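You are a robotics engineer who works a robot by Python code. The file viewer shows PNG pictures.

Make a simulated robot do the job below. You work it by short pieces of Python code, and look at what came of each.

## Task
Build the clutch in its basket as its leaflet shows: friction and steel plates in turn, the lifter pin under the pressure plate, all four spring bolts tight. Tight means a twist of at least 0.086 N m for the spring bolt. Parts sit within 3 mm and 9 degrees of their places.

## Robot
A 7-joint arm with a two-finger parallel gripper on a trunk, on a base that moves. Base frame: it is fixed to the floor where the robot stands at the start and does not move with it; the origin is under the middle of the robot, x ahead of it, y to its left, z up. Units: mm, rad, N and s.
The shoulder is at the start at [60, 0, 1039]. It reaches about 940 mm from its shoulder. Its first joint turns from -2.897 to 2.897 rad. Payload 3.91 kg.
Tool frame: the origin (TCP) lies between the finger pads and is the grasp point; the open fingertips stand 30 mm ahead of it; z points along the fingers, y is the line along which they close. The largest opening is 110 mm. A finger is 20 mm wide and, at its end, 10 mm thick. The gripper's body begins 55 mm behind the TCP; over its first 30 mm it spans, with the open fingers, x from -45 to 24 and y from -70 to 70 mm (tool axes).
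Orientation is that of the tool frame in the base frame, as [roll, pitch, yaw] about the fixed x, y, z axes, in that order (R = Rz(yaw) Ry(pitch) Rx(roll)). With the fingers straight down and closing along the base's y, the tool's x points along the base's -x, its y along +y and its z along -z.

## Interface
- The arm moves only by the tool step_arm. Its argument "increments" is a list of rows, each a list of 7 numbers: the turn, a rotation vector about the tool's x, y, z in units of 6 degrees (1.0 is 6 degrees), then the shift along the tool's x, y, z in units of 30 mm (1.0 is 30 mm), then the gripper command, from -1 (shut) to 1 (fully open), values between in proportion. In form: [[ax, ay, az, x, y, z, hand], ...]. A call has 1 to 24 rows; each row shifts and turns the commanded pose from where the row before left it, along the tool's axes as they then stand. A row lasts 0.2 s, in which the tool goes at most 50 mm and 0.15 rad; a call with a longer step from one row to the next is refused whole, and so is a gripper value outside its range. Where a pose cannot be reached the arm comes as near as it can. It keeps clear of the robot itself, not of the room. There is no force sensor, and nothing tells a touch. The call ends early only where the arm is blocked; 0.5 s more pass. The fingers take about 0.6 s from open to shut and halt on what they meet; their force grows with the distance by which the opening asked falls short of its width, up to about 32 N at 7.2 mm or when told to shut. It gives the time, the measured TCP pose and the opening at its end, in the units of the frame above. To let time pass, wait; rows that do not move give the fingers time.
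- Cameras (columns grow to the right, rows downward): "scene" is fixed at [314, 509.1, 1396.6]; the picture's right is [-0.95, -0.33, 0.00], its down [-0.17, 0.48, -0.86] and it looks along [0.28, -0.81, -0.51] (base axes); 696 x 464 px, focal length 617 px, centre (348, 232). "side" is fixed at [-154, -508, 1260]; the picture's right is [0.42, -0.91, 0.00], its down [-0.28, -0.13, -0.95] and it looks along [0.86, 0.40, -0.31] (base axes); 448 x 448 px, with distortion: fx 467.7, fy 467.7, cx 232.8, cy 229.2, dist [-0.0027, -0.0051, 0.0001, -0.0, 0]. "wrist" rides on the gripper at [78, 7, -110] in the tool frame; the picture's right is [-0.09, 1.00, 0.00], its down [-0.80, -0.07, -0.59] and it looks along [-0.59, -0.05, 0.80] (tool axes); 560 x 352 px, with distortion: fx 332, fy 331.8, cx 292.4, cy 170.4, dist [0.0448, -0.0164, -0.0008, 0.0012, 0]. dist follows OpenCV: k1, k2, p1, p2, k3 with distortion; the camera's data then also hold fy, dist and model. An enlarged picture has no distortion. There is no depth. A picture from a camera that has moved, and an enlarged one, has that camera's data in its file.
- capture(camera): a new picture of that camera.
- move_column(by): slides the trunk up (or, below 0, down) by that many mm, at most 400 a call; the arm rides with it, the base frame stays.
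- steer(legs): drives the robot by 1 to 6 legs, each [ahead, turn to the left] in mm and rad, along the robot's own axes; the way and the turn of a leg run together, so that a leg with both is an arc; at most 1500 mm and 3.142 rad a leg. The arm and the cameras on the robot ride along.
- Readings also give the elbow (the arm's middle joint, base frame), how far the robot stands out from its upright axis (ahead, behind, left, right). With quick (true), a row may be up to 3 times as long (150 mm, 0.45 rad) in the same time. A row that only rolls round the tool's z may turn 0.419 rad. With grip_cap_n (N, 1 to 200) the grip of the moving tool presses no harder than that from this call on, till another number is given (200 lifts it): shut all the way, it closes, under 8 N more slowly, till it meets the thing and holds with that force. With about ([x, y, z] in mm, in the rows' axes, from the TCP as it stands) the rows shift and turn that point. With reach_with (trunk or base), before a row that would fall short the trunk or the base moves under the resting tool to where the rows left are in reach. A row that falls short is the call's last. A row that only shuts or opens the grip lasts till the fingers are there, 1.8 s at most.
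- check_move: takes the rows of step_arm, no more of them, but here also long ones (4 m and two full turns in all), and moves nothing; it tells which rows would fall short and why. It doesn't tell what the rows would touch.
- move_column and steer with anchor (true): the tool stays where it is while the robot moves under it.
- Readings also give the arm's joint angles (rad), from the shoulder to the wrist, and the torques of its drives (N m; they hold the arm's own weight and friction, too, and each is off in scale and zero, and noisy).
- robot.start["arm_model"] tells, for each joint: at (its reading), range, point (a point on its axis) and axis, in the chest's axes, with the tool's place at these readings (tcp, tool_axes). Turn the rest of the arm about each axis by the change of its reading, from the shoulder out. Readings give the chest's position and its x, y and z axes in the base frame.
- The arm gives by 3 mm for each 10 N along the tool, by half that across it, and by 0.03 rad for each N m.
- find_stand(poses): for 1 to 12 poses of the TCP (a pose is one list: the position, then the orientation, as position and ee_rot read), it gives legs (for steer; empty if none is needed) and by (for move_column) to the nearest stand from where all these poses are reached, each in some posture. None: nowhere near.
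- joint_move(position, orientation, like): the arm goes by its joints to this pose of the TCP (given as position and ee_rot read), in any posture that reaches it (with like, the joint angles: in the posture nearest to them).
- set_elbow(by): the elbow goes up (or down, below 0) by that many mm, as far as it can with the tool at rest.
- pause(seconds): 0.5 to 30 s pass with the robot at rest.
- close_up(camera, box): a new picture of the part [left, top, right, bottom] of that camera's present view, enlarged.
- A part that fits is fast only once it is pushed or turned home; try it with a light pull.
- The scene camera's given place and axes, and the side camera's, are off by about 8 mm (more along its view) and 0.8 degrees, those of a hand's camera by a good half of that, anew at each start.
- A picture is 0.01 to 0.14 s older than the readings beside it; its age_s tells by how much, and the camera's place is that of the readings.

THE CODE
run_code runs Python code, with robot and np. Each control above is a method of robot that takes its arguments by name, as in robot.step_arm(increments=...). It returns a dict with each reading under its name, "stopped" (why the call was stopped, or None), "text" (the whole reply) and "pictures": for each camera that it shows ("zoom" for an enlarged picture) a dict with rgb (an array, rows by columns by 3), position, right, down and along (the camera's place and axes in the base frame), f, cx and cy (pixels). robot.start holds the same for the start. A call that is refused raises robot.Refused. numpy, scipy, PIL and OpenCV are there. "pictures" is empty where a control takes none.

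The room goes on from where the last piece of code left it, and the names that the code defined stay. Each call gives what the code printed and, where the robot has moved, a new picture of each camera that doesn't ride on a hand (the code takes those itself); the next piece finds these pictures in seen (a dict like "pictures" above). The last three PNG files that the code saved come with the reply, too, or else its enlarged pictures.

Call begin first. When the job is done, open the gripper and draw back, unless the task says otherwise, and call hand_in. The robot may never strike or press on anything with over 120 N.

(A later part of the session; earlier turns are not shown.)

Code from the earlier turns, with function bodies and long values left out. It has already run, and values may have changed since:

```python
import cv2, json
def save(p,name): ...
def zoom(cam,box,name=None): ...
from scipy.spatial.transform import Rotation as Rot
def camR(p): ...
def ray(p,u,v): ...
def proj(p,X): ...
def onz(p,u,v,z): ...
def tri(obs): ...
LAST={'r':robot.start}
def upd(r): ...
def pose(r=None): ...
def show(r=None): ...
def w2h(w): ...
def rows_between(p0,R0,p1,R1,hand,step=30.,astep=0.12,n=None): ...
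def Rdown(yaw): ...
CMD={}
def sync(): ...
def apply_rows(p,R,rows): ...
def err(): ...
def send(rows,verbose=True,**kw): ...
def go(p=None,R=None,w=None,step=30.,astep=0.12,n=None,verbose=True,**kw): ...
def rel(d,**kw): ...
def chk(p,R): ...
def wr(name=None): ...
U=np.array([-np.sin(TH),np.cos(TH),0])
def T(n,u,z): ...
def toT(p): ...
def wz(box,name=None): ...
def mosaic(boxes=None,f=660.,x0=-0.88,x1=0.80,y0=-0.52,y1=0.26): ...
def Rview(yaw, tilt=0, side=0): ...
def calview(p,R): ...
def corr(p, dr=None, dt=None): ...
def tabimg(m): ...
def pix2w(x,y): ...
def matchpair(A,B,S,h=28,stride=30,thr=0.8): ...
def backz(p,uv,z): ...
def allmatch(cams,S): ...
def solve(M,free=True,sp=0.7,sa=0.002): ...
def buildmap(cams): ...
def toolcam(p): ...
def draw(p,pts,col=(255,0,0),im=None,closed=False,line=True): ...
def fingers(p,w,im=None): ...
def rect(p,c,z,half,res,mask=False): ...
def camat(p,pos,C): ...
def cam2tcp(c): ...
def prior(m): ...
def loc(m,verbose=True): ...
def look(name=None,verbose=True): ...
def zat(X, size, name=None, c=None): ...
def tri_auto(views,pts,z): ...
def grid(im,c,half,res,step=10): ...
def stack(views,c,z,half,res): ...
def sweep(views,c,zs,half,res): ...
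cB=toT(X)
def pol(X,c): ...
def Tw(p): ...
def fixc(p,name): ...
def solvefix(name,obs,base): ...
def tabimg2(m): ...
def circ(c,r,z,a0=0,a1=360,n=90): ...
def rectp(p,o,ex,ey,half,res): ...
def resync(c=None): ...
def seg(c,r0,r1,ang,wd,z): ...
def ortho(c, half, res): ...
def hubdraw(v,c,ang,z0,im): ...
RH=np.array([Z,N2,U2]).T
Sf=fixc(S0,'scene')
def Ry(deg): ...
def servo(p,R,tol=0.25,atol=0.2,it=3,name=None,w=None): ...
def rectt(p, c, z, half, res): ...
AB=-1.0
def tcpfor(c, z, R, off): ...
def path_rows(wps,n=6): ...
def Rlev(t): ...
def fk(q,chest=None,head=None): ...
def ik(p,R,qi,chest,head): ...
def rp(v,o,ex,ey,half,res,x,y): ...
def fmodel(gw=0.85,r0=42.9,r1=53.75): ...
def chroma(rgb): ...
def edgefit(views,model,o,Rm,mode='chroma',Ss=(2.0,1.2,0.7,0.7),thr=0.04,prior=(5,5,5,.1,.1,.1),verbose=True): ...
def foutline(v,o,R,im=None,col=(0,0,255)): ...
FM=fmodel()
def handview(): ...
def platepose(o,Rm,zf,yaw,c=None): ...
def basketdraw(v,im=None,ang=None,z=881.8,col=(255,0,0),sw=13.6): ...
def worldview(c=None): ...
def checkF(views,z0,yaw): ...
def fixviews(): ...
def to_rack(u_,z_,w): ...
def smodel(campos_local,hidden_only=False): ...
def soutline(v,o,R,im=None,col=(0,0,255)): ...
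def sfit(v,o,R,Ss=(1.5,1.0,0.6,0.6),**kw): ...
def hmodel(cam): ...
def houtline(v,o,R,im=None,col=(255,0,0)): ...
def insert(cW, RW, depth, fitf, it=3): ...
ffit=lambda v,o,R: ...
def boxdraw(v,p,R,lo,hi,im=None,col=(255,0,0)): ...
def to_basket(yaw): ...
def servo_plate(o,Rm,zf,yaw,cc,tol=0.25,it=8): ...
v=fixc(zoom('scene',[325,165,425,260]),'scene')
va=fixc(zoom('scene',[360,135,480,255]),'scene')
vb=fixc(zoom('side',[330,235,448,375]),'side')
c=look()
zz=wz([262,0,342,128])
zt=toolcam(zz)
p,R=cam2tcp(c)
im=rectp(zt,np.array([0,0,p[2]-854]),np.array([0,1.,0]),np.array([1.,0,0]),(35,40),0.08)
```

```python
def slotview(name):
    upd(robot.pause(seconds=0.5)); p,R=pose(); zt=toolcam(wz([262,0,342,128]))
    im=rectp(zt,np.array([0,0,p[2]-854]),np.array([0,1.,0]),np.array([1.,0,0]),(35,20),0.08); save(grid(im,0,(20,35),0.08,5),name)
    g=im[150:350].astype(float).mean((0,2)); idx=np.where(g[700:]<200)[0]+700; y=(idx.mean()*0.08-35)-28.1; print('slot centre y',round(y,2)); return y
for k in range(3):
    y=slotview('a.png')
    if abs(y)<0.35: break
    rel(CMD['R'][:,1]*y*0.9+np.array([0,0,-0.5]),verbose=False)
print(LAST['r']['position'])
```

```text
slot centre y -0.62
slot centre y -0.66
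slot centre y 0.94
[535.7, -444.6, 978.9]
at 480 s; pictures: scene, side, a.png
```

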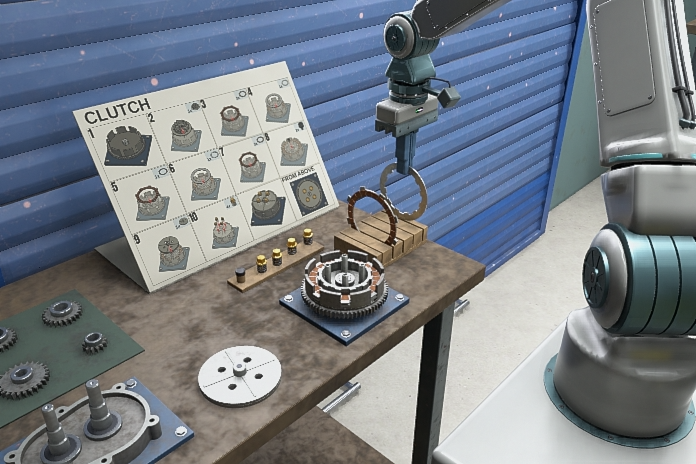

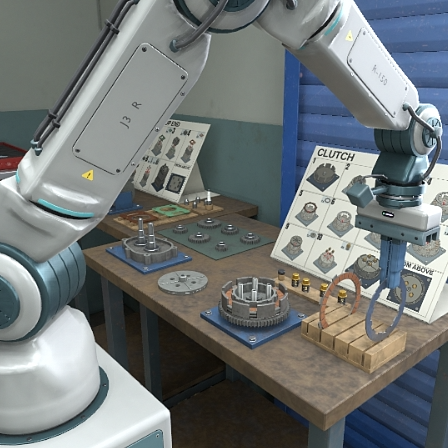

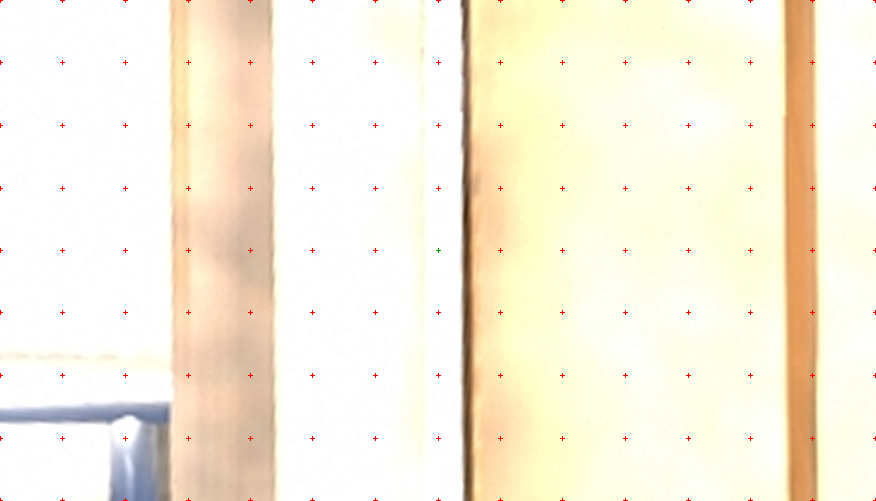

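```python
y=slotview('a.png'); show()
for k in range(8):
    p,R=pose()
    if p[2]<971: break
    if abs(y)<0.6: rel([0,0,-2.0])
    else: rel(CMD['R'][:,1]*y*0.5+np.array([0,0,-0.4]))
    y=slotview('a.png')
va=fixc(zoom('scene',[360,155,450,255]),'scene'); save(va,'b.png')
```

```text
slot centre y 0.86
t 480.3 pos [535.7, -444.6, 978.9] rot [-3.14, -0.005, 2.704] grip 0.8 stopped None
  q [0.855, 0.539, 0.639, 1.749, -0.38, 0.984, -0.049] tau [-0.22, -16.12, 3.55, -6.3, 0.06, 0.03, -0.02] elbow [269.8, -284.5, 1350.7] base [127.0, -58.2, -0.417] chest [128.4, -57.9, 1038.1]
at [ 535.7 -443.8  978.2] err [ 0.36 -1.26  1.1 ] [-0.02  0.01 -0.03] grip 0.8 tau [-0.7, -15.62, 3.13, -5.86, -0.09, -0.07, 0.02]
slot centre y 0.18
at [ 535.8 -444.5  975.8] err [ 0.46 -1.96  0.7 ] [-0.02  0.01 -0.03] grip 0.8 tau [-0.9, -15.69, 3.27, -5.95, -0.08, -0.05, 0.03]
slot centre y 0.1
at [ 536.7 -444.4  973.2] err [ 1.36 -1.86  0.1 ] [-0.02  0.01 -0.03] grip 0.8 tau [-0.53, -16.04, 3.42, -6.15, -0.05, 0.05, 0.02]
slot centre y -0.38
at [ 537.4 -443.7  972. ] err [ 2.06 -1.16  0.9 ] [-0.02  0.01 -0.03] grip 0.8 tau [-0.58, -16.03, 3.43, -5.85, -0.06, -0.05, 0.0]
slot centre y -0.3
at [ 537.6 -443.2  970.3] err [ 2.26 -0.66  1.2 ] [-0.02  0.01 -0.03] grip 0.8 tau [-0.8, -15.83, 3.32, -5.95, -0.11, -0.06, 0.03]
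slot centre y -0.3
at 485 s; pictures: scene, side, a.png, b.png
```

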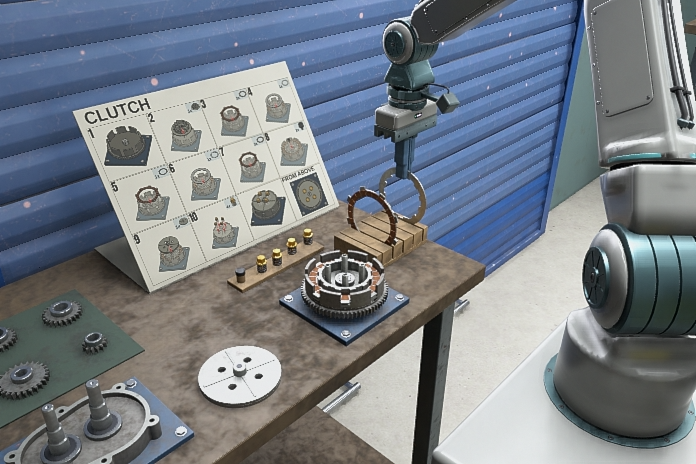

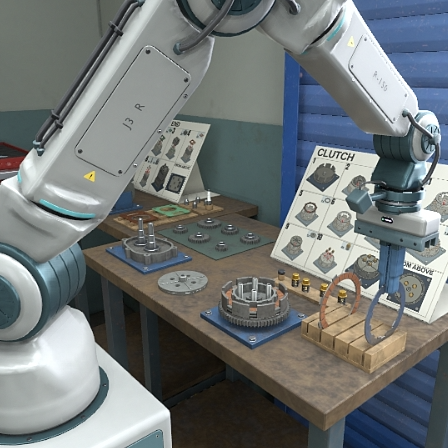

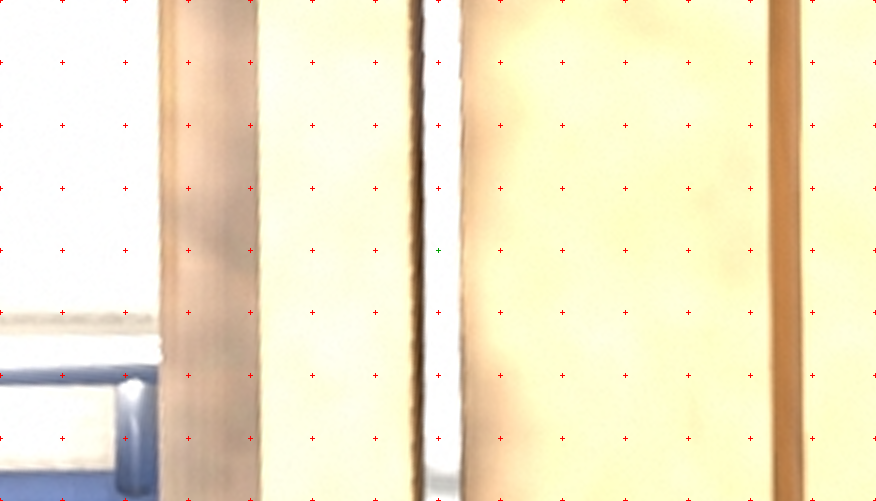

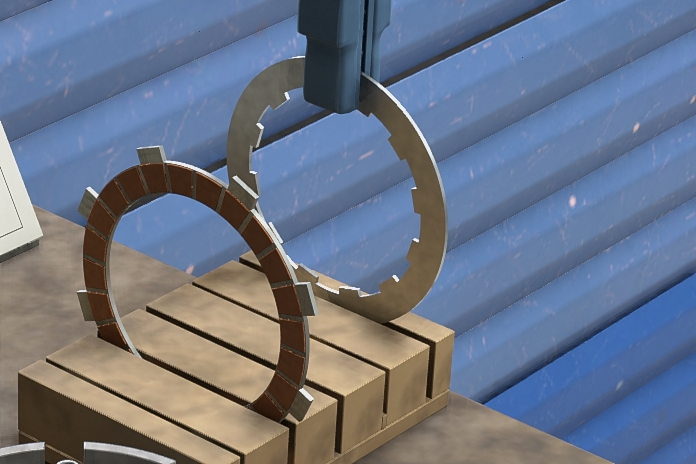

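```python
rel([0,0,-12],step=4); rel([0,0,-6.5],step=2); show()
go(w=14,n=5); rel([0,0,25],step=8); rel([0,0,50])
va=fixc(zoom('scene',[360,155,450,255]),'scene'); save(va,'b.png')
```

```text
at [ 537.8 -443.8  957.1] err [ 2.46 -1.26  0.  ] [-0.02  0.01 -0.03] grip 0.8 tau [0.18, -16.88, 3.52, -5.61, 0.01, -0.05, -0.07]
at [ 537.2 -444.4  950.7] err [ 1.86 -1.86  0.1 ] [ 0.03  0.12 -0.03] grip 0.8 tau [-0.8, -15.53, 3.25, -5.92, -0.03, -0.04, -0.07]
t 487.6 pos [537.2, -444.4, 950.7] rot [-3.14, -0.007, 2.704] grip 0.8 stopped None
  q [0.848, 0.581, 0.632, 1.775, -0.422, 0.929, -0.016] tau [-0.8, -15.53, 3.25, -5.92, -0.03, -0.04, -0.07] elbow [274.5, -297.2, 1341.3] base [127.0, -58.2, -0.417] chest [128.3, -57.9, 1038.2]
at [ 537.2 -444.5  950.6] err [ 1.86 -1.96  0.  ] [ 0.03  0.12 -0.03] grip 13.9 tau [-0.33, -16.44, 3.7, -5.7, 0.02, 0.04, 0.01]
at [ 536.7 -443.   976.2] err [ 1.36 -0.46  0.6 ] [ 0.03  0.12 -0.03] grip 13.9 tau [-0.39, -15.78, 3.57, -6.2, 0.07, 0.09, 0.0]
at [ 536.3 -441.5 1026.1] err [0.96 1.04 0.5 ] [ 0.03  0.12 -0.03] grip 13.9 tau [-0.46, -14.82, 3.11, -6.58, -0.08, 0.12, -0.01]
at 491 s; pictures: scene, side, b.png
```

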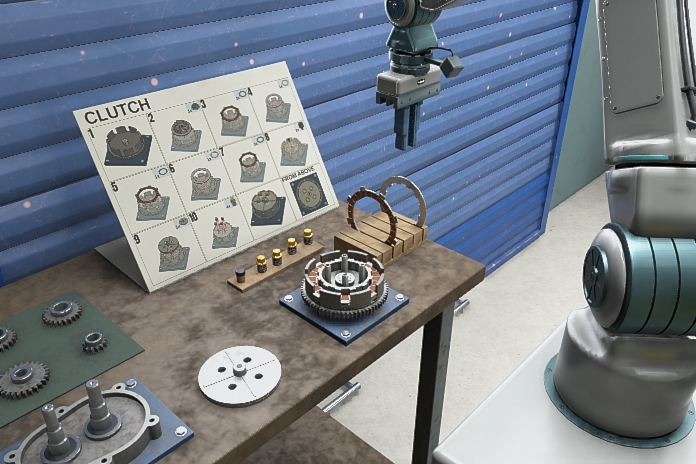

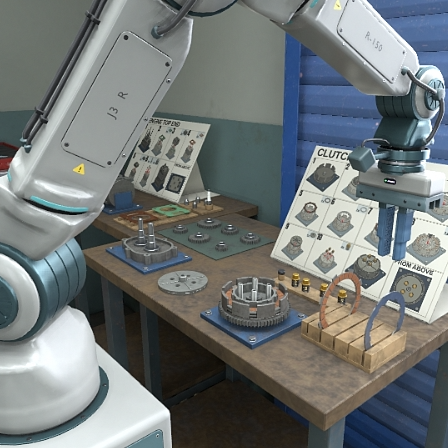

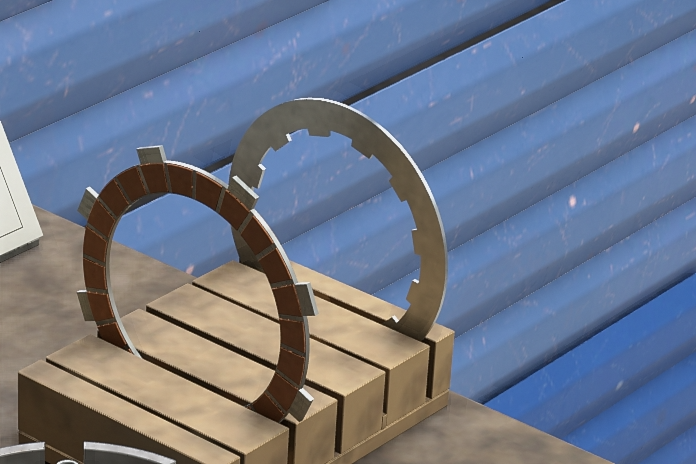

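```python
go(T(620,-130,1045),Rlev(0),w=44,verbose=False)
go(T(630,-230,1045),Rlev(45),verbose=False)
go(T(665,-265,985),Rlev(85),verbose=False)
go(T(669,-255,897),RH,step=20)
upd(robot.pause(seconds=0.5)); c=look(); resync(); hv,wv1=worldview()
c=servo(T(669,-235,884),RH,it=1); hv,wv2=worldview()
best=None
for lean in (-3.8,0,3.8):
    R_=RH@Rot.from_euler('y',lean,degrees=True).as_matrix(); o_=T(670,-189.8,842)+R_[:,0]*42
    cS,RS=edgefit([wv1,wv2],smodel((wv2['position']-o_)@R_),o_,R_,mode='grad',Ss=(2.5,1.5,1,.6,.6),thr=25); print(lean,toT(cS),np.degrees(Rot.from_matrix(RH.T@RS).as_rotvec()))
    if lean==0: best=(cS,RS)
cS,RS=best; save(soutline(wv2,cS,RS),'a.png')
```

```text
at [ 510.4 -504.   897.1] err [ 1.2  -0.71  0.1 ] [-0.18 -0.21  0.2 ] grip 43.7 tau [0.04, -24.08, 5.11, -3.85, 0.79, 0.67, -0.05]
loc n 50 res 0.13 dprior [-0.28 -2.04 -1.39 -1.07  1.52  0.43] tcpT [ 669.32 -254.03  898.09] -cmd [0.32 0.97 1.09] [-0.1  -0.37  0.07]
servo 0 n 70 err [ 1.36  0.84 -0.8 ] [0.3  0.06 0.16]
fit n 251 inl 127 med 0.119 o [ 535.14 -446.38  884.49] rot [-83.74 -52.85 -89.18]
-3.8 [ 669.77 -192.47  884.49] [-0.08  3.98  0.59]
fit n 252 inl 134 med 0.114 o [ 535.9  -445.85  883.74] rot [-86.12 -54.59 -88.01]
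0 [ 670.24 -191.68  883.74] [-0.26  1.37  0.2 ]
fit n 245 inl 116 med 0.125 o [ 534.95 -446.79  884.29] rot [-84.84 -54.08 -88.6 ]
3.8 [ 669.76 -192.92  884.29] [-0.    2.58  0.16]
at 501 s; pictures: scene, side, a.png
```

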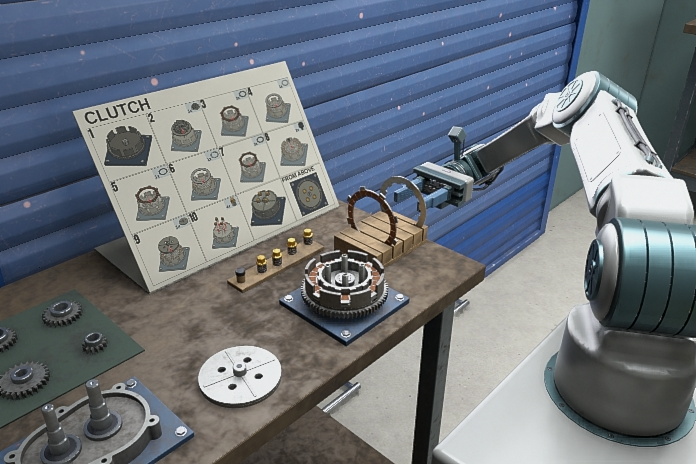

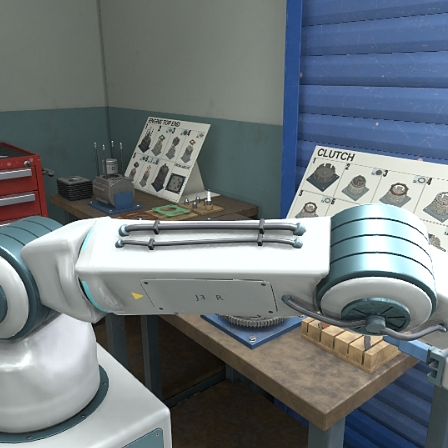

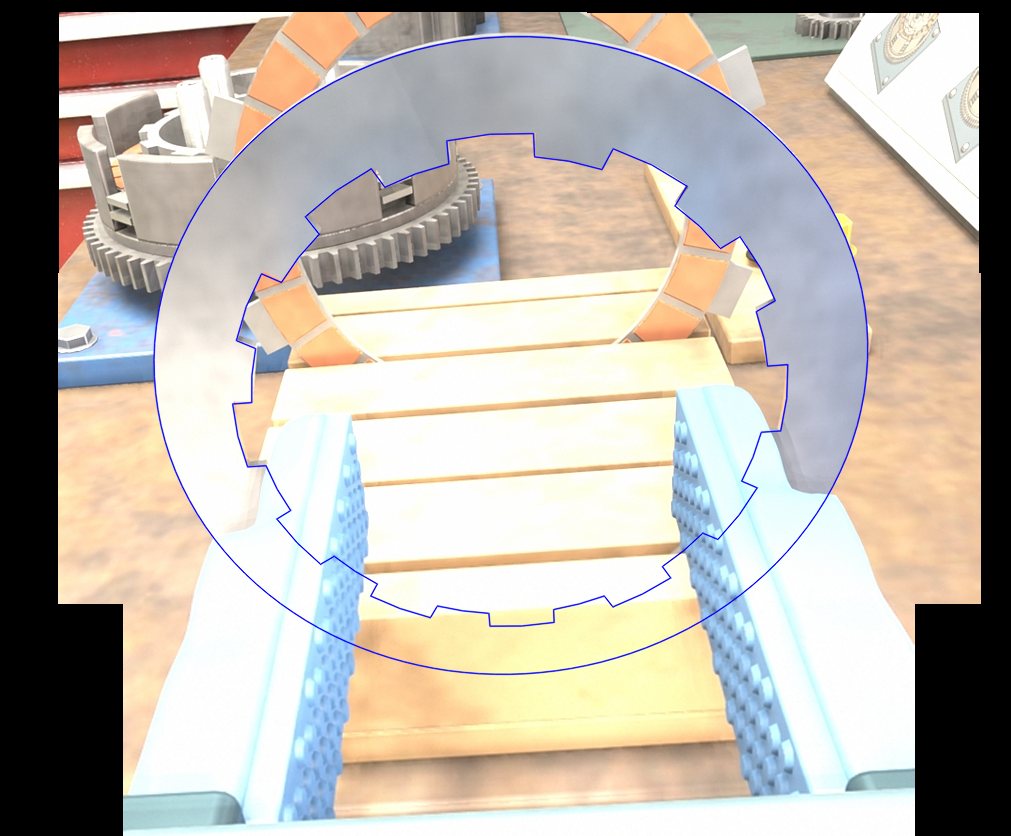

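```python
p,R=cam2tcp(c); R_=RH@Rot.from_euler('y',3.6,degrees=True).as_matrix()
o,Rm=sfit(hv,R.T@(T(670,-192.4,884)-p),R.T@R_,Ss=(2,1.2,.8,.5,.5)); o,Rm=sfit(hv,o,Rm,Ss=(.8,.5,.5))
cS=p+R@o; RS=R@Rm; print(toT(cS),np.degrees(Rot.from_matrix(RH.T@RS).as_rotvec()))
lean=np.degrees(Rot.from_matrix(RH.T@RS).as_rotvec())[1]
RW=RH@Rot.from_euler('y',lean,degrees=True).as_matrix()
hv,o,Rm=insert(cS,RW,24.2,lambda v,o,R: sfit(v,o,R,Ss=(2,1.2,.8,.5,.5))); save(soutline(hv,o,Rm),'a.png'); show()
```

```text
fit n 137 inl 93 med 0.054 o [ 0.33 -0.72 42.47] rot [-0.34  1.03  0.1 ]
fit n 138 inl 94 med 0.052 o [ 0.33 -0.71 42.47] rot [-0.32  1.05  0.12]
[ 670.27 -191.69  883.76] [-0.16  1.36  0.18]
fit n 145 inl 96 med 0.049 o [-0.83  0.56 24.95] rot [-0.37  0.38  0.6 ]
fit n 147 inl 92 med 0.079 o [-0.64 -0.2  24.49] rot [-0.17  0.53  0.44]
fit n 145 inl 89 med 0.078 o [ 0.5  -1.   23.91] rot [-0.33  0.5   0.4 ]
t 504.5 pos [527.3, -469.7, 883.6] rot [-0.106, -1.553, -1.898] grip 43.7 stopped None
  q [1.026, 1.344, 0.557, 1.175, 0.611, 1.796, 0.812] tau [-0.39, -23.35, 5.73, -3.54, 0.87, 0.84, 0.02] elbow [251.8, -454.4, 1095.6] base [127.0, -58.2, -0.417] chest [128.9, -57.5, 1041.2]
at 504 s; pictures: scene, side, a.png
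```

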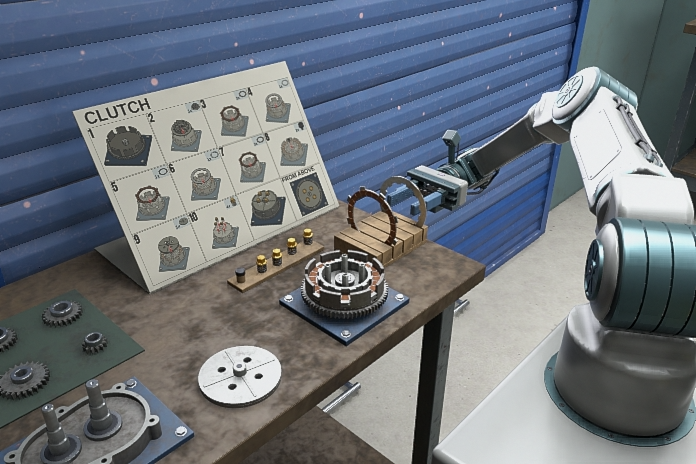

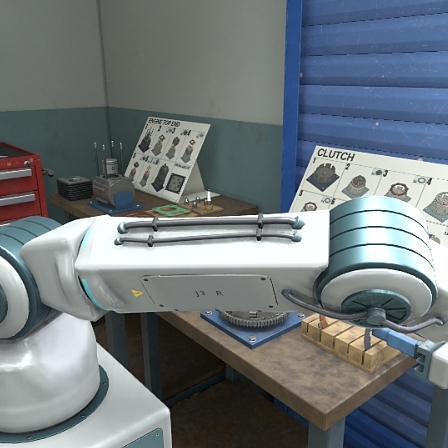

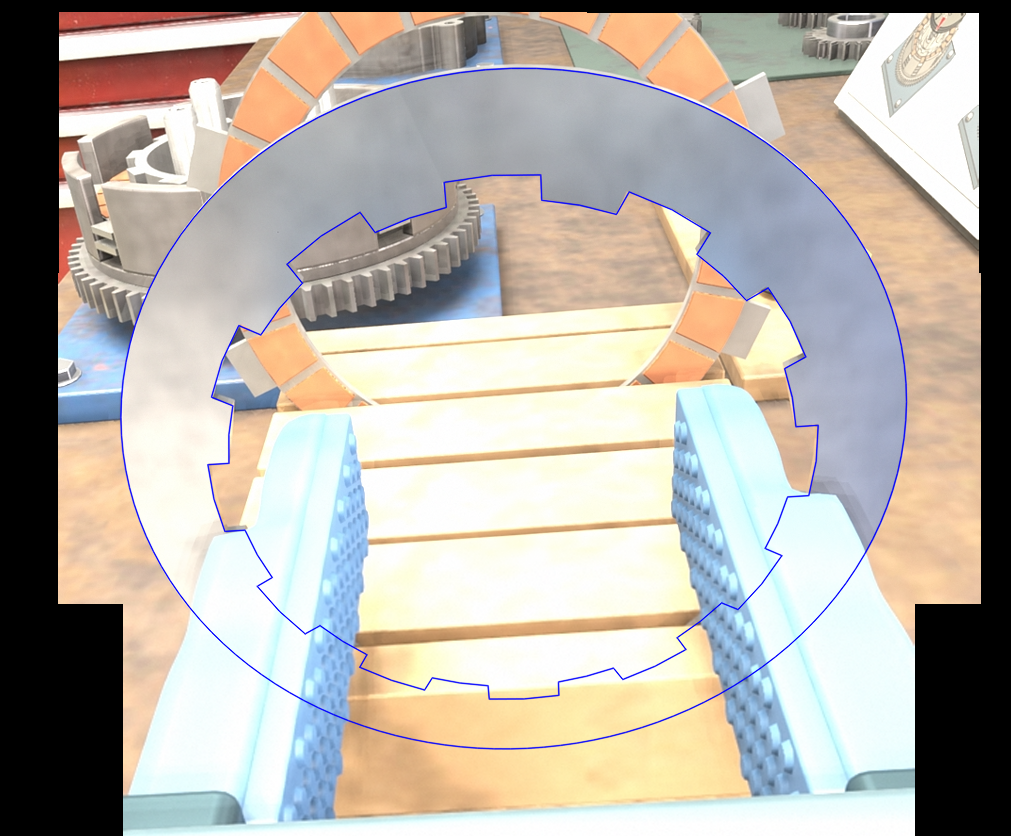

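```python
sf2=lambda v,o,R: sfit(v,o,R,Ss=(1.5,1,.7,.5,.5))
go(w=52,n=3); go(w=63,n=5); go(w=68,n=3)
hv=handview(); o,Rm=sf2(hv,o,Rm)
rel([0,0,10],step=4); rel([0,0,25],step=6); rel([0,0,15],step=10)
hv=handview(); o,Rm=sf2(hv,o,Rm); save(soutline(hv,o,Rm),'a.png')
```

```text
at [ 525.  -469.1  882.5] err [-1.31 -1.84  0.32] [-0.32  0.26 -0.42] grip 52.1 tau [-0.32, -22.79, 5.78, -3.74, 0.87, 0.84, -0.01]
at [ 525.  -469.2  882.4] err [-1.31 -1.94  0.22] [-0.26  0.24 -0.48] grip 58.0 tau [-0.26, -22.83, 5.67, -3.76, 0.79, 0.82, -0.01]
at [ 525.  -469.2  882.5] err [-1.31 -1.94  0.32] [-0.21  0.22 -0.36] grip 59.3 tau [-0.36, -22.75, 5.5, -3.57, 0.72, 0.68, -0.01]
fit n 136 inl 85 med 0.070 o [ 0.26 -0.06 23.24] rot [ 0.5  -0.08  0.63]
at [ 526.1 -468.6  892.5] err [-0.21 -1.34  0.32] [-0.2   0.25 -0.42] grip 59.3 tau [0.05, -23.36, 6.11, -3.53, 1.02, 0.97, 0.01]
at [ 526.3 -468.8  918.6] err [-0.01 -1.54  1.42] [-0.38  0.25 -0.25] grip 59.3 tau [-0.31, -22.44, 6.02, -3.68, 0.93, 0.97, 0.01]
at [ 527.1 -470.   932.5] err [ 0.79 -2.74  0.32] [-0.25  0.28 -0.42] grip 59.3 tau [-0.13, -22.14, 5.9, -4.07, 1.01, 0.91, -0.01]
fit n 165 inl 111 med 0.056 o [ 0.23 -0.08 23.46] rot [ 0.19 -0.21  0.32]
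at 528 s; pictures: scene, side, a.png
```

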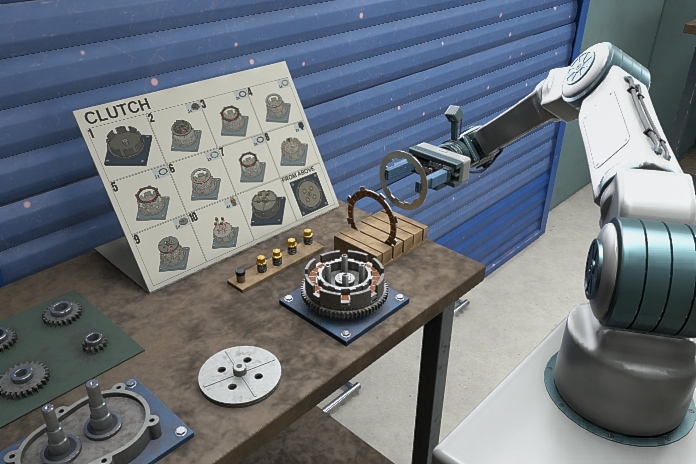

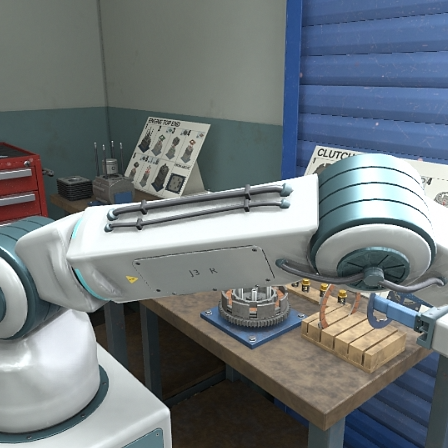

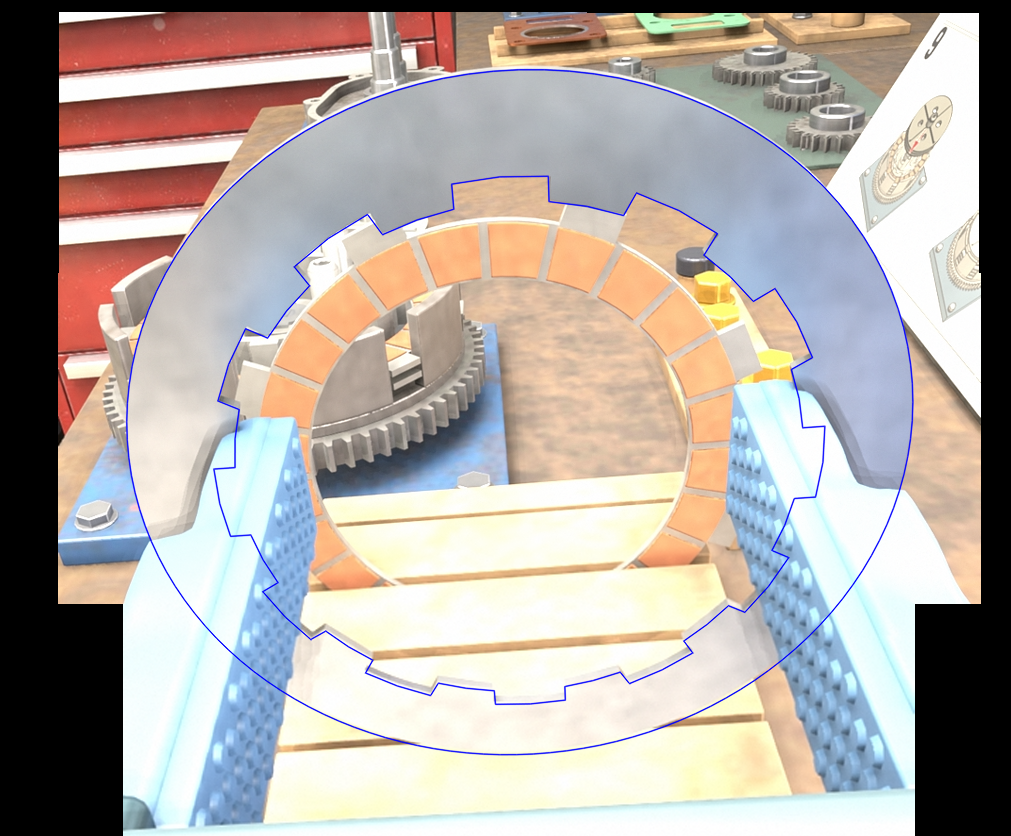

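```python
to_basket(AB)
upd(robot.pause(seconds=0.5)); c=look(); resync(); hv=handview(); o,Rm=sf2(hv,o,Rm)
cHB=np.array([601.7,36.2])
c=servo_plate(o,Rm,892,AB,cHB,tol=0.6,it=2)
c=servo_plate(o,Rm,878.2+30-o[2],AB,cHB,it=10)
hv,wv=worldview(); o,Rm=sf2(hv,o,Rm); p,R=cam2tcp(c)
oh,Rh=edgefit([wv],hmodel(0),T(cB[0],cB[1],877.5),Ry(AB),mode='grad',Ss=(1.0,0.6,0.6),thr=20,prior=(1,1,0.1,.001,.001,.03),verbose=False); print('hub',toT(oh),'plate',toT(p+R@o),'tips',p[2]-30, np.degrees(Rot.from_matrix(Rh.T@R@Rm).as_rotvec()))
save(hv,'b.png')
```

```text
at [ 567.4 -212.7  959.1] err [ 2.07 -2.7  -0.9 ] [-0.32  0.21  0.19] grip 59.3 tau [0.0, -11.41, 2.93, -5.73, 0.01, 0.12, -0.04]
loc n 195 res 0.06 dprior [0.72 0.16 0.47 0.38 0.59 0.43] tcpT [604.97  34.71 959.41] -cmd [ 2.97 -1.29 -0.59] [-0.34  0.25  0.06]
fit n 169 inl 121 med 0.068 o [ 0.23 -0.12 23.45] rot [0.31 0.19 0.41]
plate err [-0.65 -0.19  0.35] [ 0.04 -0.12 -0.28] n 156
plate err [-0.61 -0.13  0.09] [ 0.05 -0.13 -0.28] n 156
plate err [ 0.88 -0.13  0.12] [0.41 0.23 0.21] n 144
plate err [-0.35  0.36 -0.25] [ 0.01 -0.17  0.21] n 144
plate err [-0.36  0.39 -0.26] [-0.01 -0.18  0.2 ] n 144
plate err [-0.34  0.35 -0.27] [ 0.01 -0.16  0.21] n 144
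plate err [-0.24  0.34  0.51] [ 0.03 -0.14  0.21] n 145
plate err [ 0.48 -0.36  0.26] [ 0.03 -0.17  0.22] n 142
plate err [-0.81 -0.23  0.04] [ 0.02 -0.13  0.21] n 134
plate err [-0.02  0.5  -0.19] [ 0.01 -0.14  0.2 ] n 144
plate err [ 0.73 -0.25  0.56] [ 0.03 -0.15  0.22] n 141
plate err [-0.49 -0.15  0.04] [ 0.04 -0.14  0.22] n 145
fit n 174 inl 113 med 0.073 o [ 0.37 -0.09 23.55] rot [0.3  0.16 0.46]
hub [601.65  36.12 877.58] plate [601.07  36.08 884.7 ] tips 878.2456224031893 [-0.02 -0.19 -0.15]
at 611 s; pictures: scene, side, b.png
```

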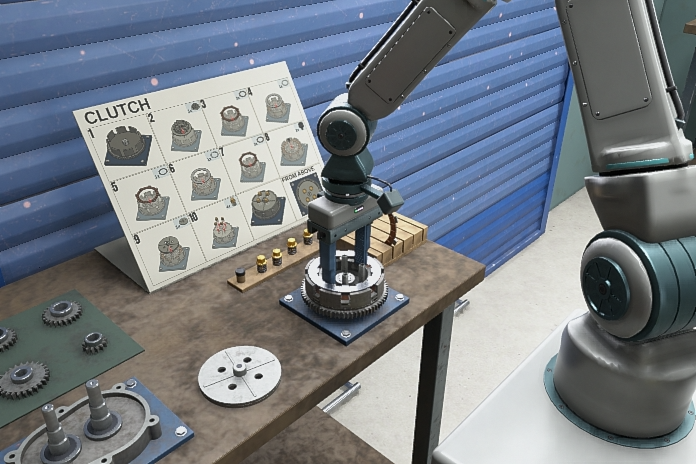

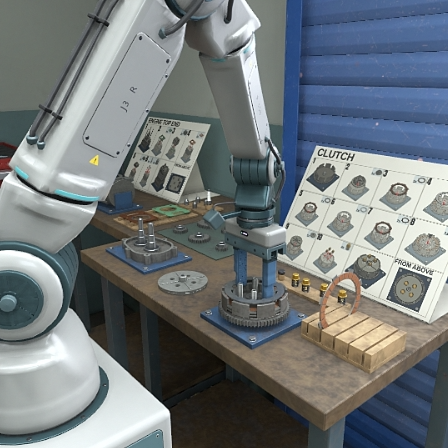

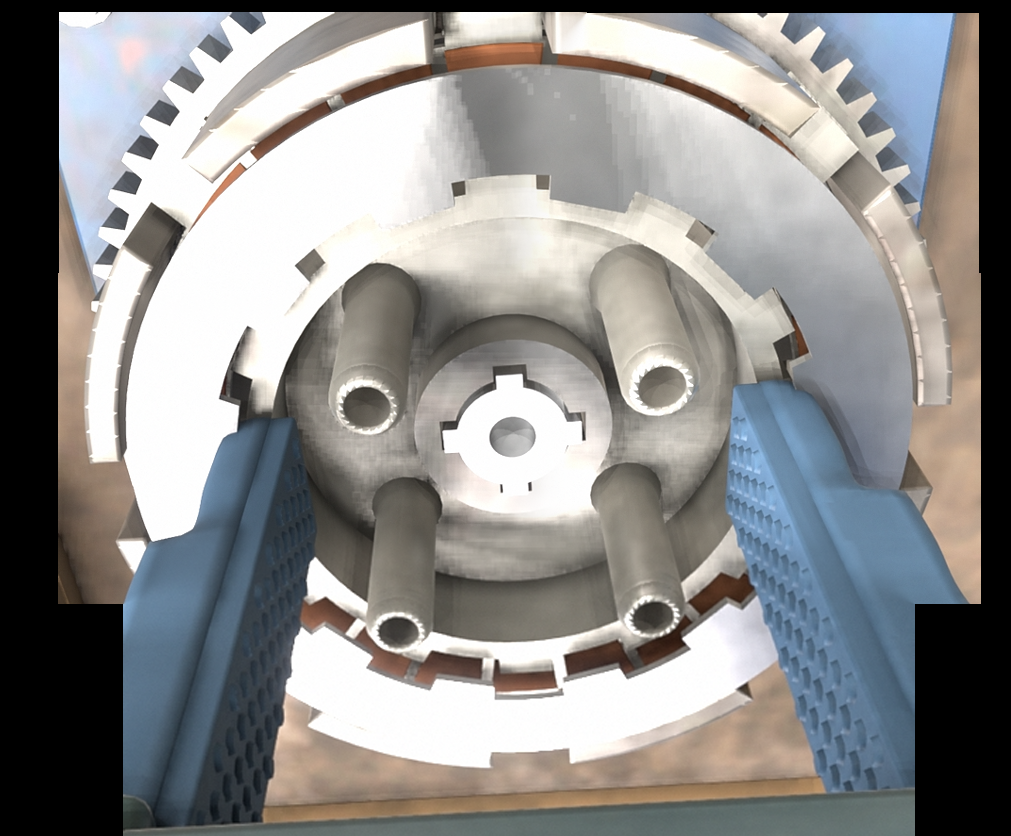

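```python
rng=np.random.default_rng(1)
def fine(o,target,tol=0.25,ztol=0.8,it=14):
    c=LAST['cam']
    for k in range(it):
        pp,RR=cam2tcp(c); e=toT(pp+RR@o)-np.array(target); print('err',e,c['nloc'])
        if np.hypot(*e[:2])<tol and abs(e[2])<ztol: return c
        g=rng.uniform(0.5,1.0); d=-e*g+np.r_[rng.normal(0,0.1,2),rng.normal(0,0.25)]
        rel(T(*d),verbose=False); upd(robot.pause(seconds=0.5)); c=look(verbose=False); resync(c)
    pp,RR=cam2tcp(c); print('final',toT(pp+RR@o)-np.array(target)); return c
c=fine(o,[601.68,36.15,884.7])
```

```text
err [-0.61 -0.07 -0.  ] 145
err [ 0.85 -0.04 -0.21] 142
err [0.3  0.69 0.56] 145
err [-0.37  0.11 -0.69] 145
err [-0.35  0.1   0.07] 143
err [ 0.37 -0.58  0.82] 144
err [-0.18  0.19 -0.4 ] 143
err [-0.19  0.19 -0.39] 143
err [-0.18  0.2  -0.4 ] 131
err [ 0.62  0.87 -0.62] 142
err [-0.19 -0.    0.4 ] 144
at 660 s; pictures: scene, side, 1145_zoom.png, 1146_zoom.png, 1147_zoom.png
```

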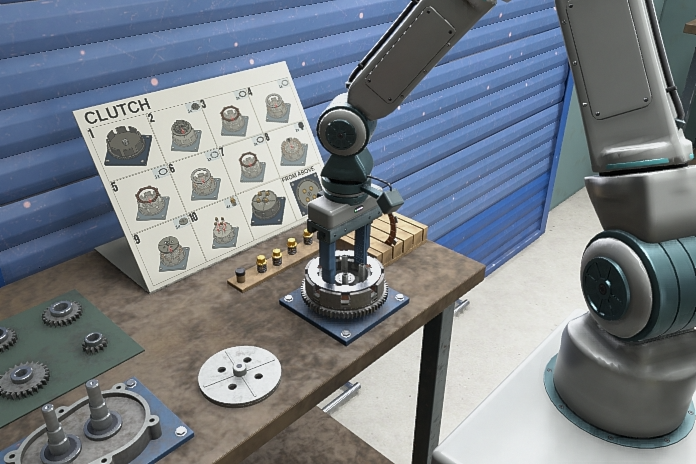

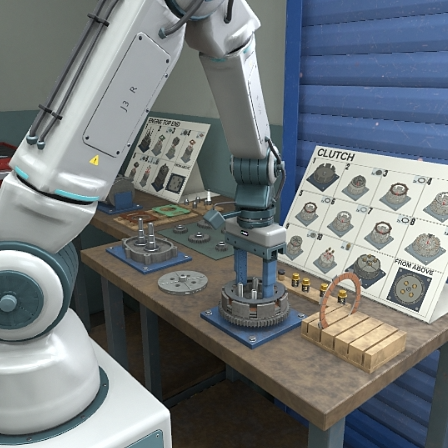

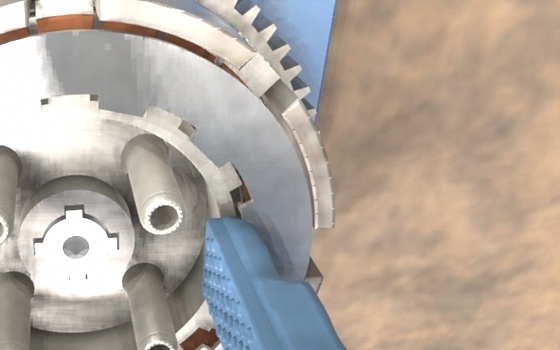

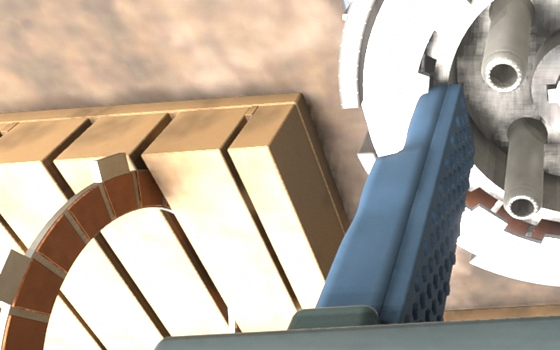

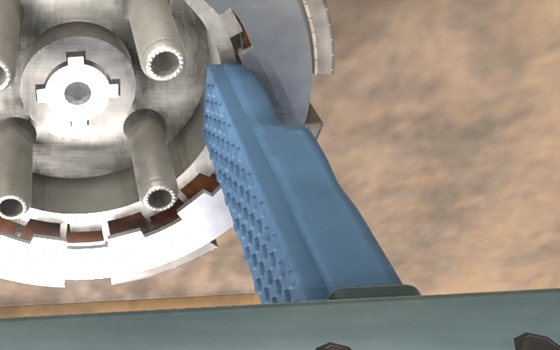

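```python
go(w=48,n=5)
rel([0,0,35],step=10); upd(robot.pause(seconds=0.5)); c=look(); resync()
hv,wv=worldview(); va,vb=fixviews(); o_=T(601.7,36.2,871.2)
oo,RR=sfit(wv,o_,Ry(AB),verbose=False); print(toT(oo),np.degrees(Rot.from_matrix(RR@Ry(AB).T).as_rotvec()))
save(soutline(wv,oo,RR),'a.png')
save(np.vstack([np.hstack([va['rgb'][:448],vb['rgb']]),np.hstack([soutline(va,o_,Ry(AB))[:448],soutline(vb,o_,Ry(AB))])]),'b.png')
```

```text
at [ 564.4 -210.9  908. ] err [-0.71 -1.1  -0.65] [-0.12 -0.07  0.08] grip 47.5 tau [-0.12, -12.57, 2.95, -4.53, 0.02, -0.03, -0.01]
at [ 566.1 -209.7  943.7] err [0.99 0.1  0.05] [-0.17 -0.18  0.08] grip 47.5 tau [-0.53, -11.72, 3.13, -5.28, 0.11, 0.07, -0.03]
loc n 197 res 0.06 dprior [ 1.18  1.44 -0.5  -0.47 -0.51  0.06] tcpT [602.09  36.41 943.39] -cmd [ 0.38  0.32 -0.26] [-0.06 -0.02 -0.02]
[600.99  36.35 871.27] [-0.12  0.2   0.15]
at 665 s; pictures: scene, side, a.png, b.png
```

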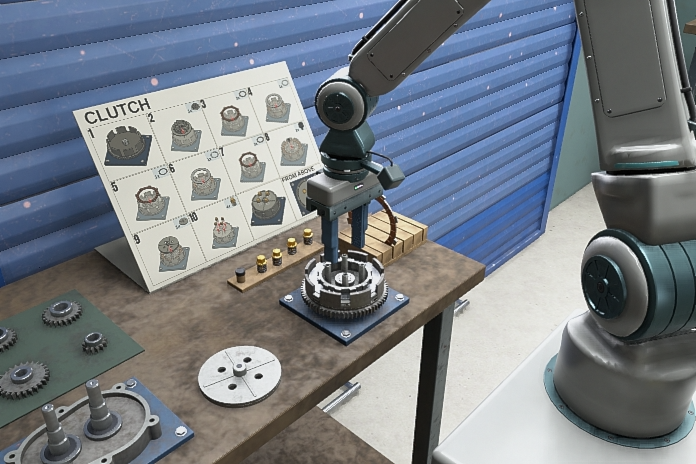

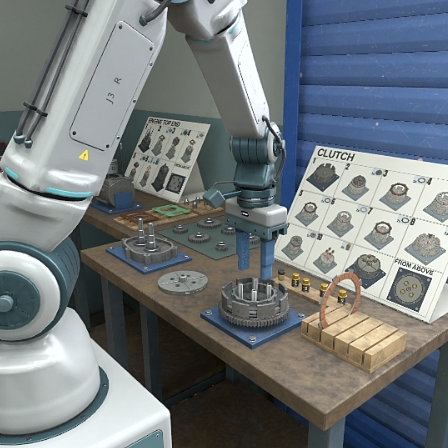

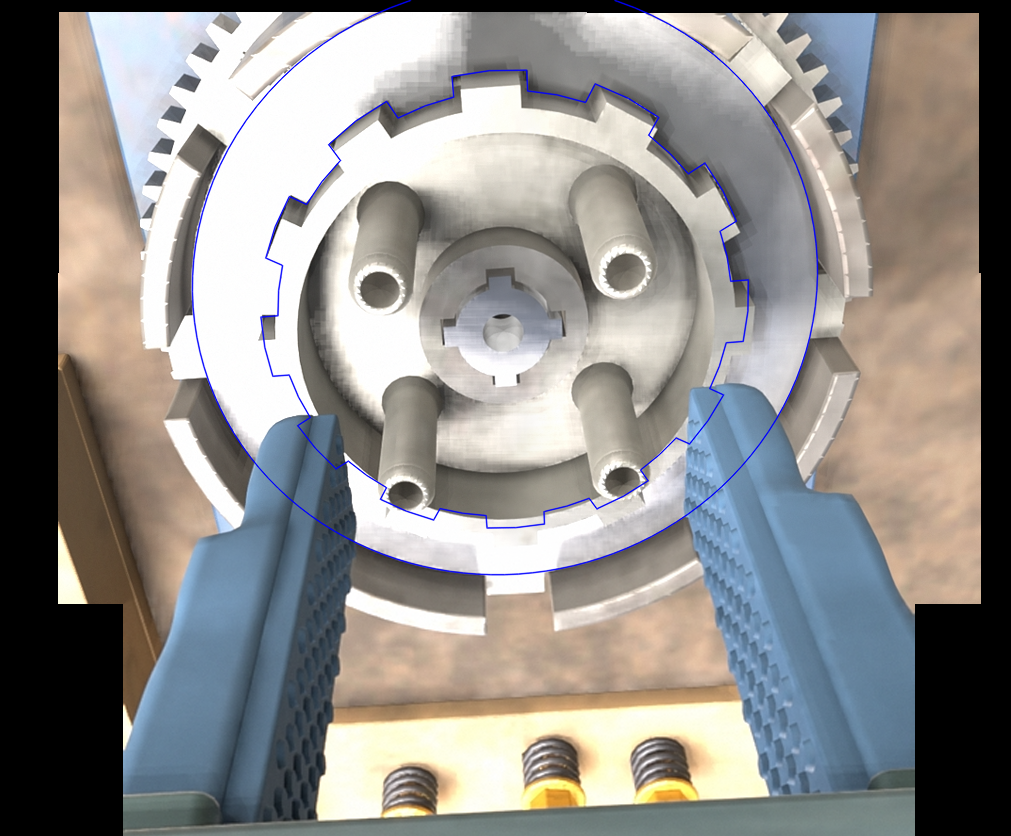

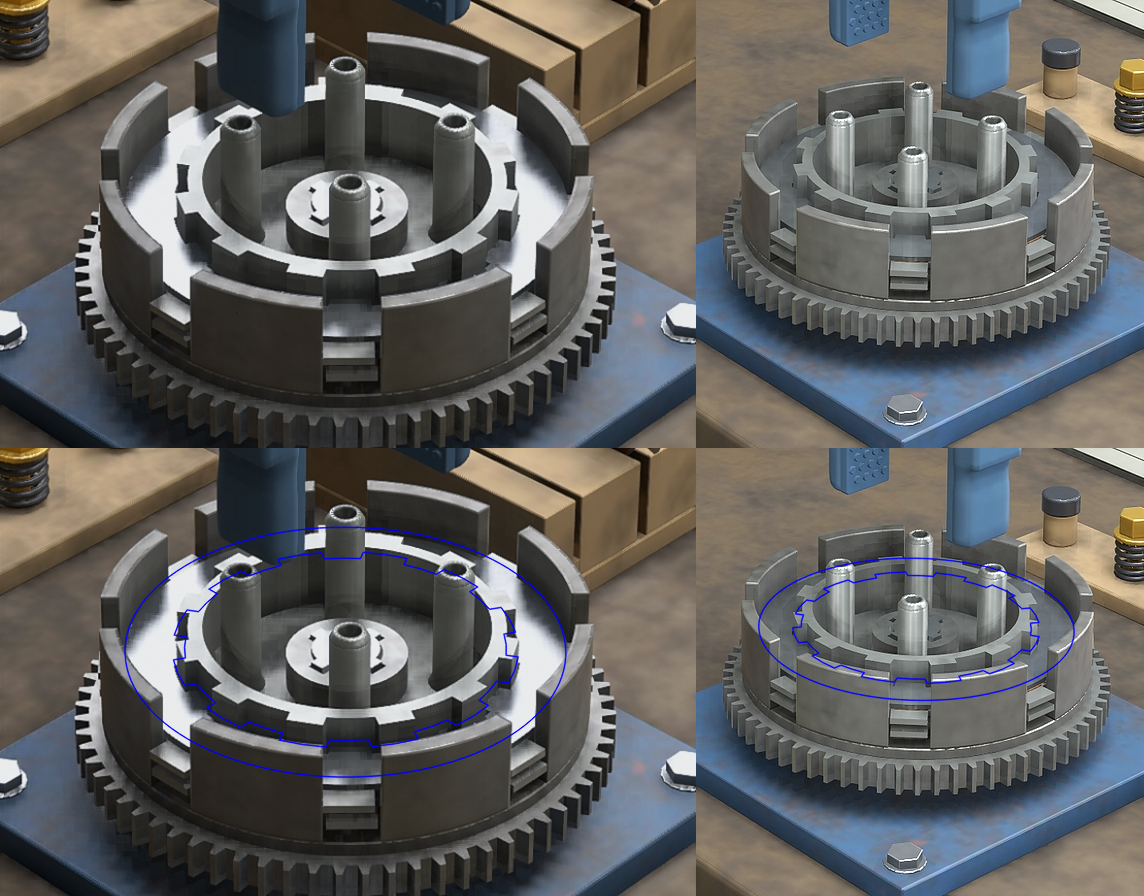

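```python
go(T(560,60,1010),Ry(43),w=50,verbose=False); upd(robot.pause(seconds=0.5)); c=look(); resync(); p,R=cam2tcp(c)
uv=proj(Sf,p+R@np.array([0,0,-80.]))[0]; v=fixc(zoom('scene',[int(uv[0]-80),int(uv[1]-65),int(uv[0]+80),int(uv[1]+65)]),'scene')
im=boxdraw(v,p,R,(-45,-30,-125),(-22,30,-72)); save(np.hstack([v['rgb'],im]),'a.png')
go(T(560,60,1010),Ry(100),w=50,verbose=False); upd(robot.pause(seconds=0.5)); c=look(); resync(); p,R=cam2tcp(c)
v=fixc(zoom('scene',[int(uv[0]-80),int(uv[1]-65),int(uv[0]+80),int(uv[1]+65)]),'scene')
im=boxdraw(v,p,R,(-45,-30,-125),(-22,30,-72)); save(np.hstack([v['rgb'],im]),'b.png')
```

```text
loc n 228 res 0.07 dprior [-0.98  0.32  0.79  1.08  0.48  0.12] tcpT [ 559.67   60.43 1009.99] -cmd [-0.33  0.43 -0.01] [-0.17 -0.14 -0.03]
loc n 198 res 0.06 dprior [-0.83 -0.64  0.91  0.09  0.96 -0.27] tcpT [ 559.59   59.38 1010.1 ] -cmd [-0.41 -0.62  0.1 ] [0.12 0.25 0.28]
at 670 s; pictures: scene, side, a.png, b.png
```

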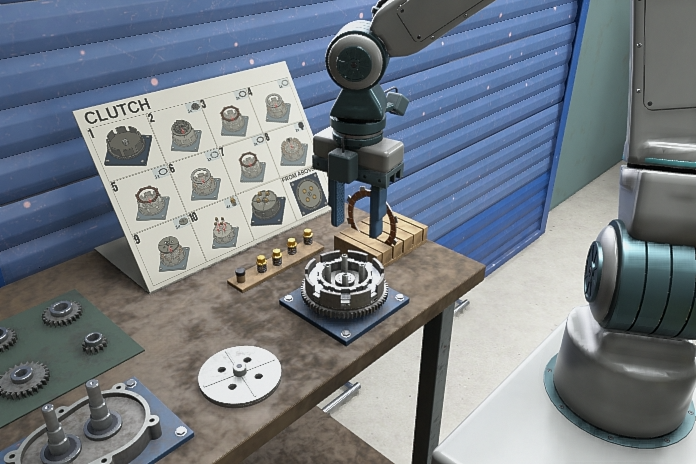

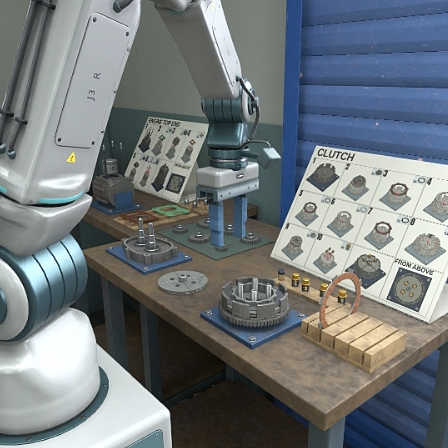

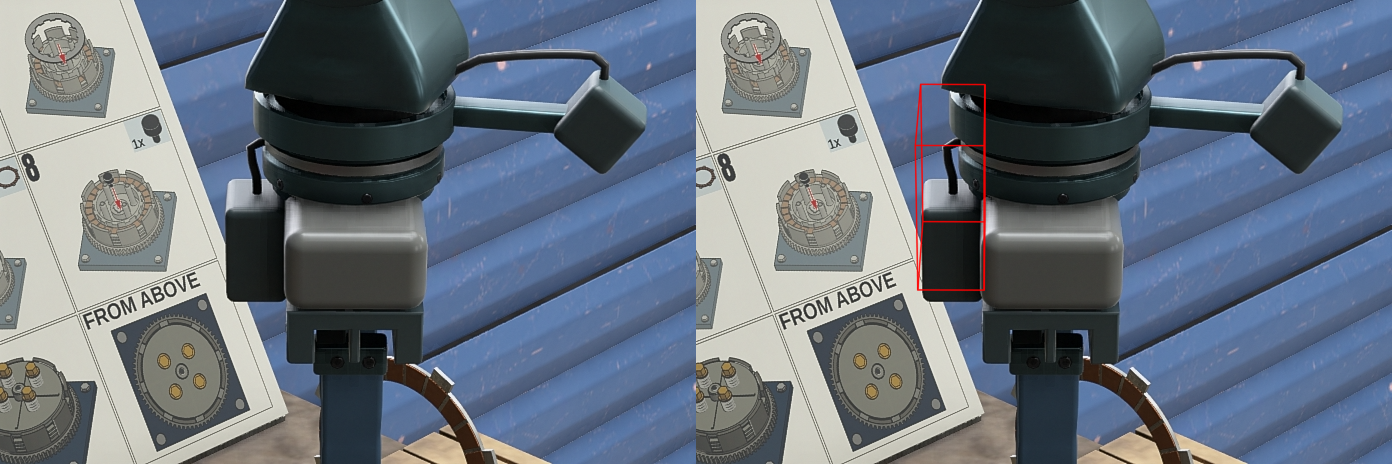

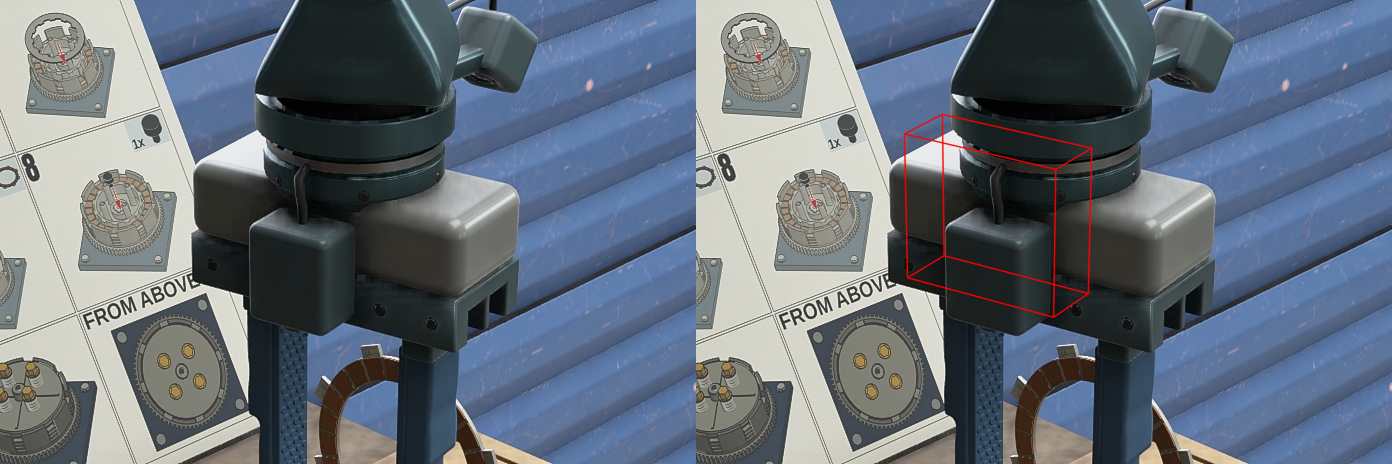

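```python
go(T(600,0,1020),Ry(0),verbose=False)
go(T(600,-100,1040),Rlev(0),w=50,verbose=False)
go(T(630,-200,1040),Rlev(45),verbose=False)
RW=Rlev(79.5)
go(T(665,-215,975),RW,verbose=False)
go(T(669.5,-190,905),RW,step=15)
upd(robot.pause(seconds=0.5)); c=look(); resync()
c=servo(T(669.9,-107,888)-RW[:,2]*45,RW,it=1)
hv,wv=worldview()
cF,RF=edgefit([wv],FM,T(669.9,-107,888),RH,Ss=(3,2,1.2,.7,.7),verbose=False); print(toT(cF),np.degrees(Rot.from_matrix(RH.T@RF).as_rotvec())); save(foutline(wv,cF,RF),'a.png')
p,R=cam2tcp(c); print('box corner',toT(p+R@np.array([-45,0,-62.])))
va=fixc(zoom('scene',[360,160,470,260]),'scene'); vb=fixc(zoom('side',[340,290,440,390]),'side'); save(np.hstack([va['rgb'][:448],vb['rgb']]),'b.png')
```

```text
at [ 536.2 -444.3  904.5] err [ 0.31 -0.28 -0.5 ] [0.23 0.15 0.02] grip 49.6 tau [0.0, -22.15, 6.24, -3.38, 0.9, 0.71, 0.0]
loc n 72 res 0.11 dprior [ 1.04 -0.39  0.8  -0.09  1.15 -0.36] tcpT [ 669.19 -189.22  904.47] -cmd [-0.31  0.78 -0.53] [ 0.19  0.29 -0.07]
servo 0 n 86 err [ 0.04  0.47 -0.19] [-0.16 -0.09 -0.06]
[ 669.93 -107.68  888.31] [0.15 0.05 0.07]
box corner [ 667.94 -220.01  863.25]
at 684 s; pictures: scene, side, a.png, b.png
```

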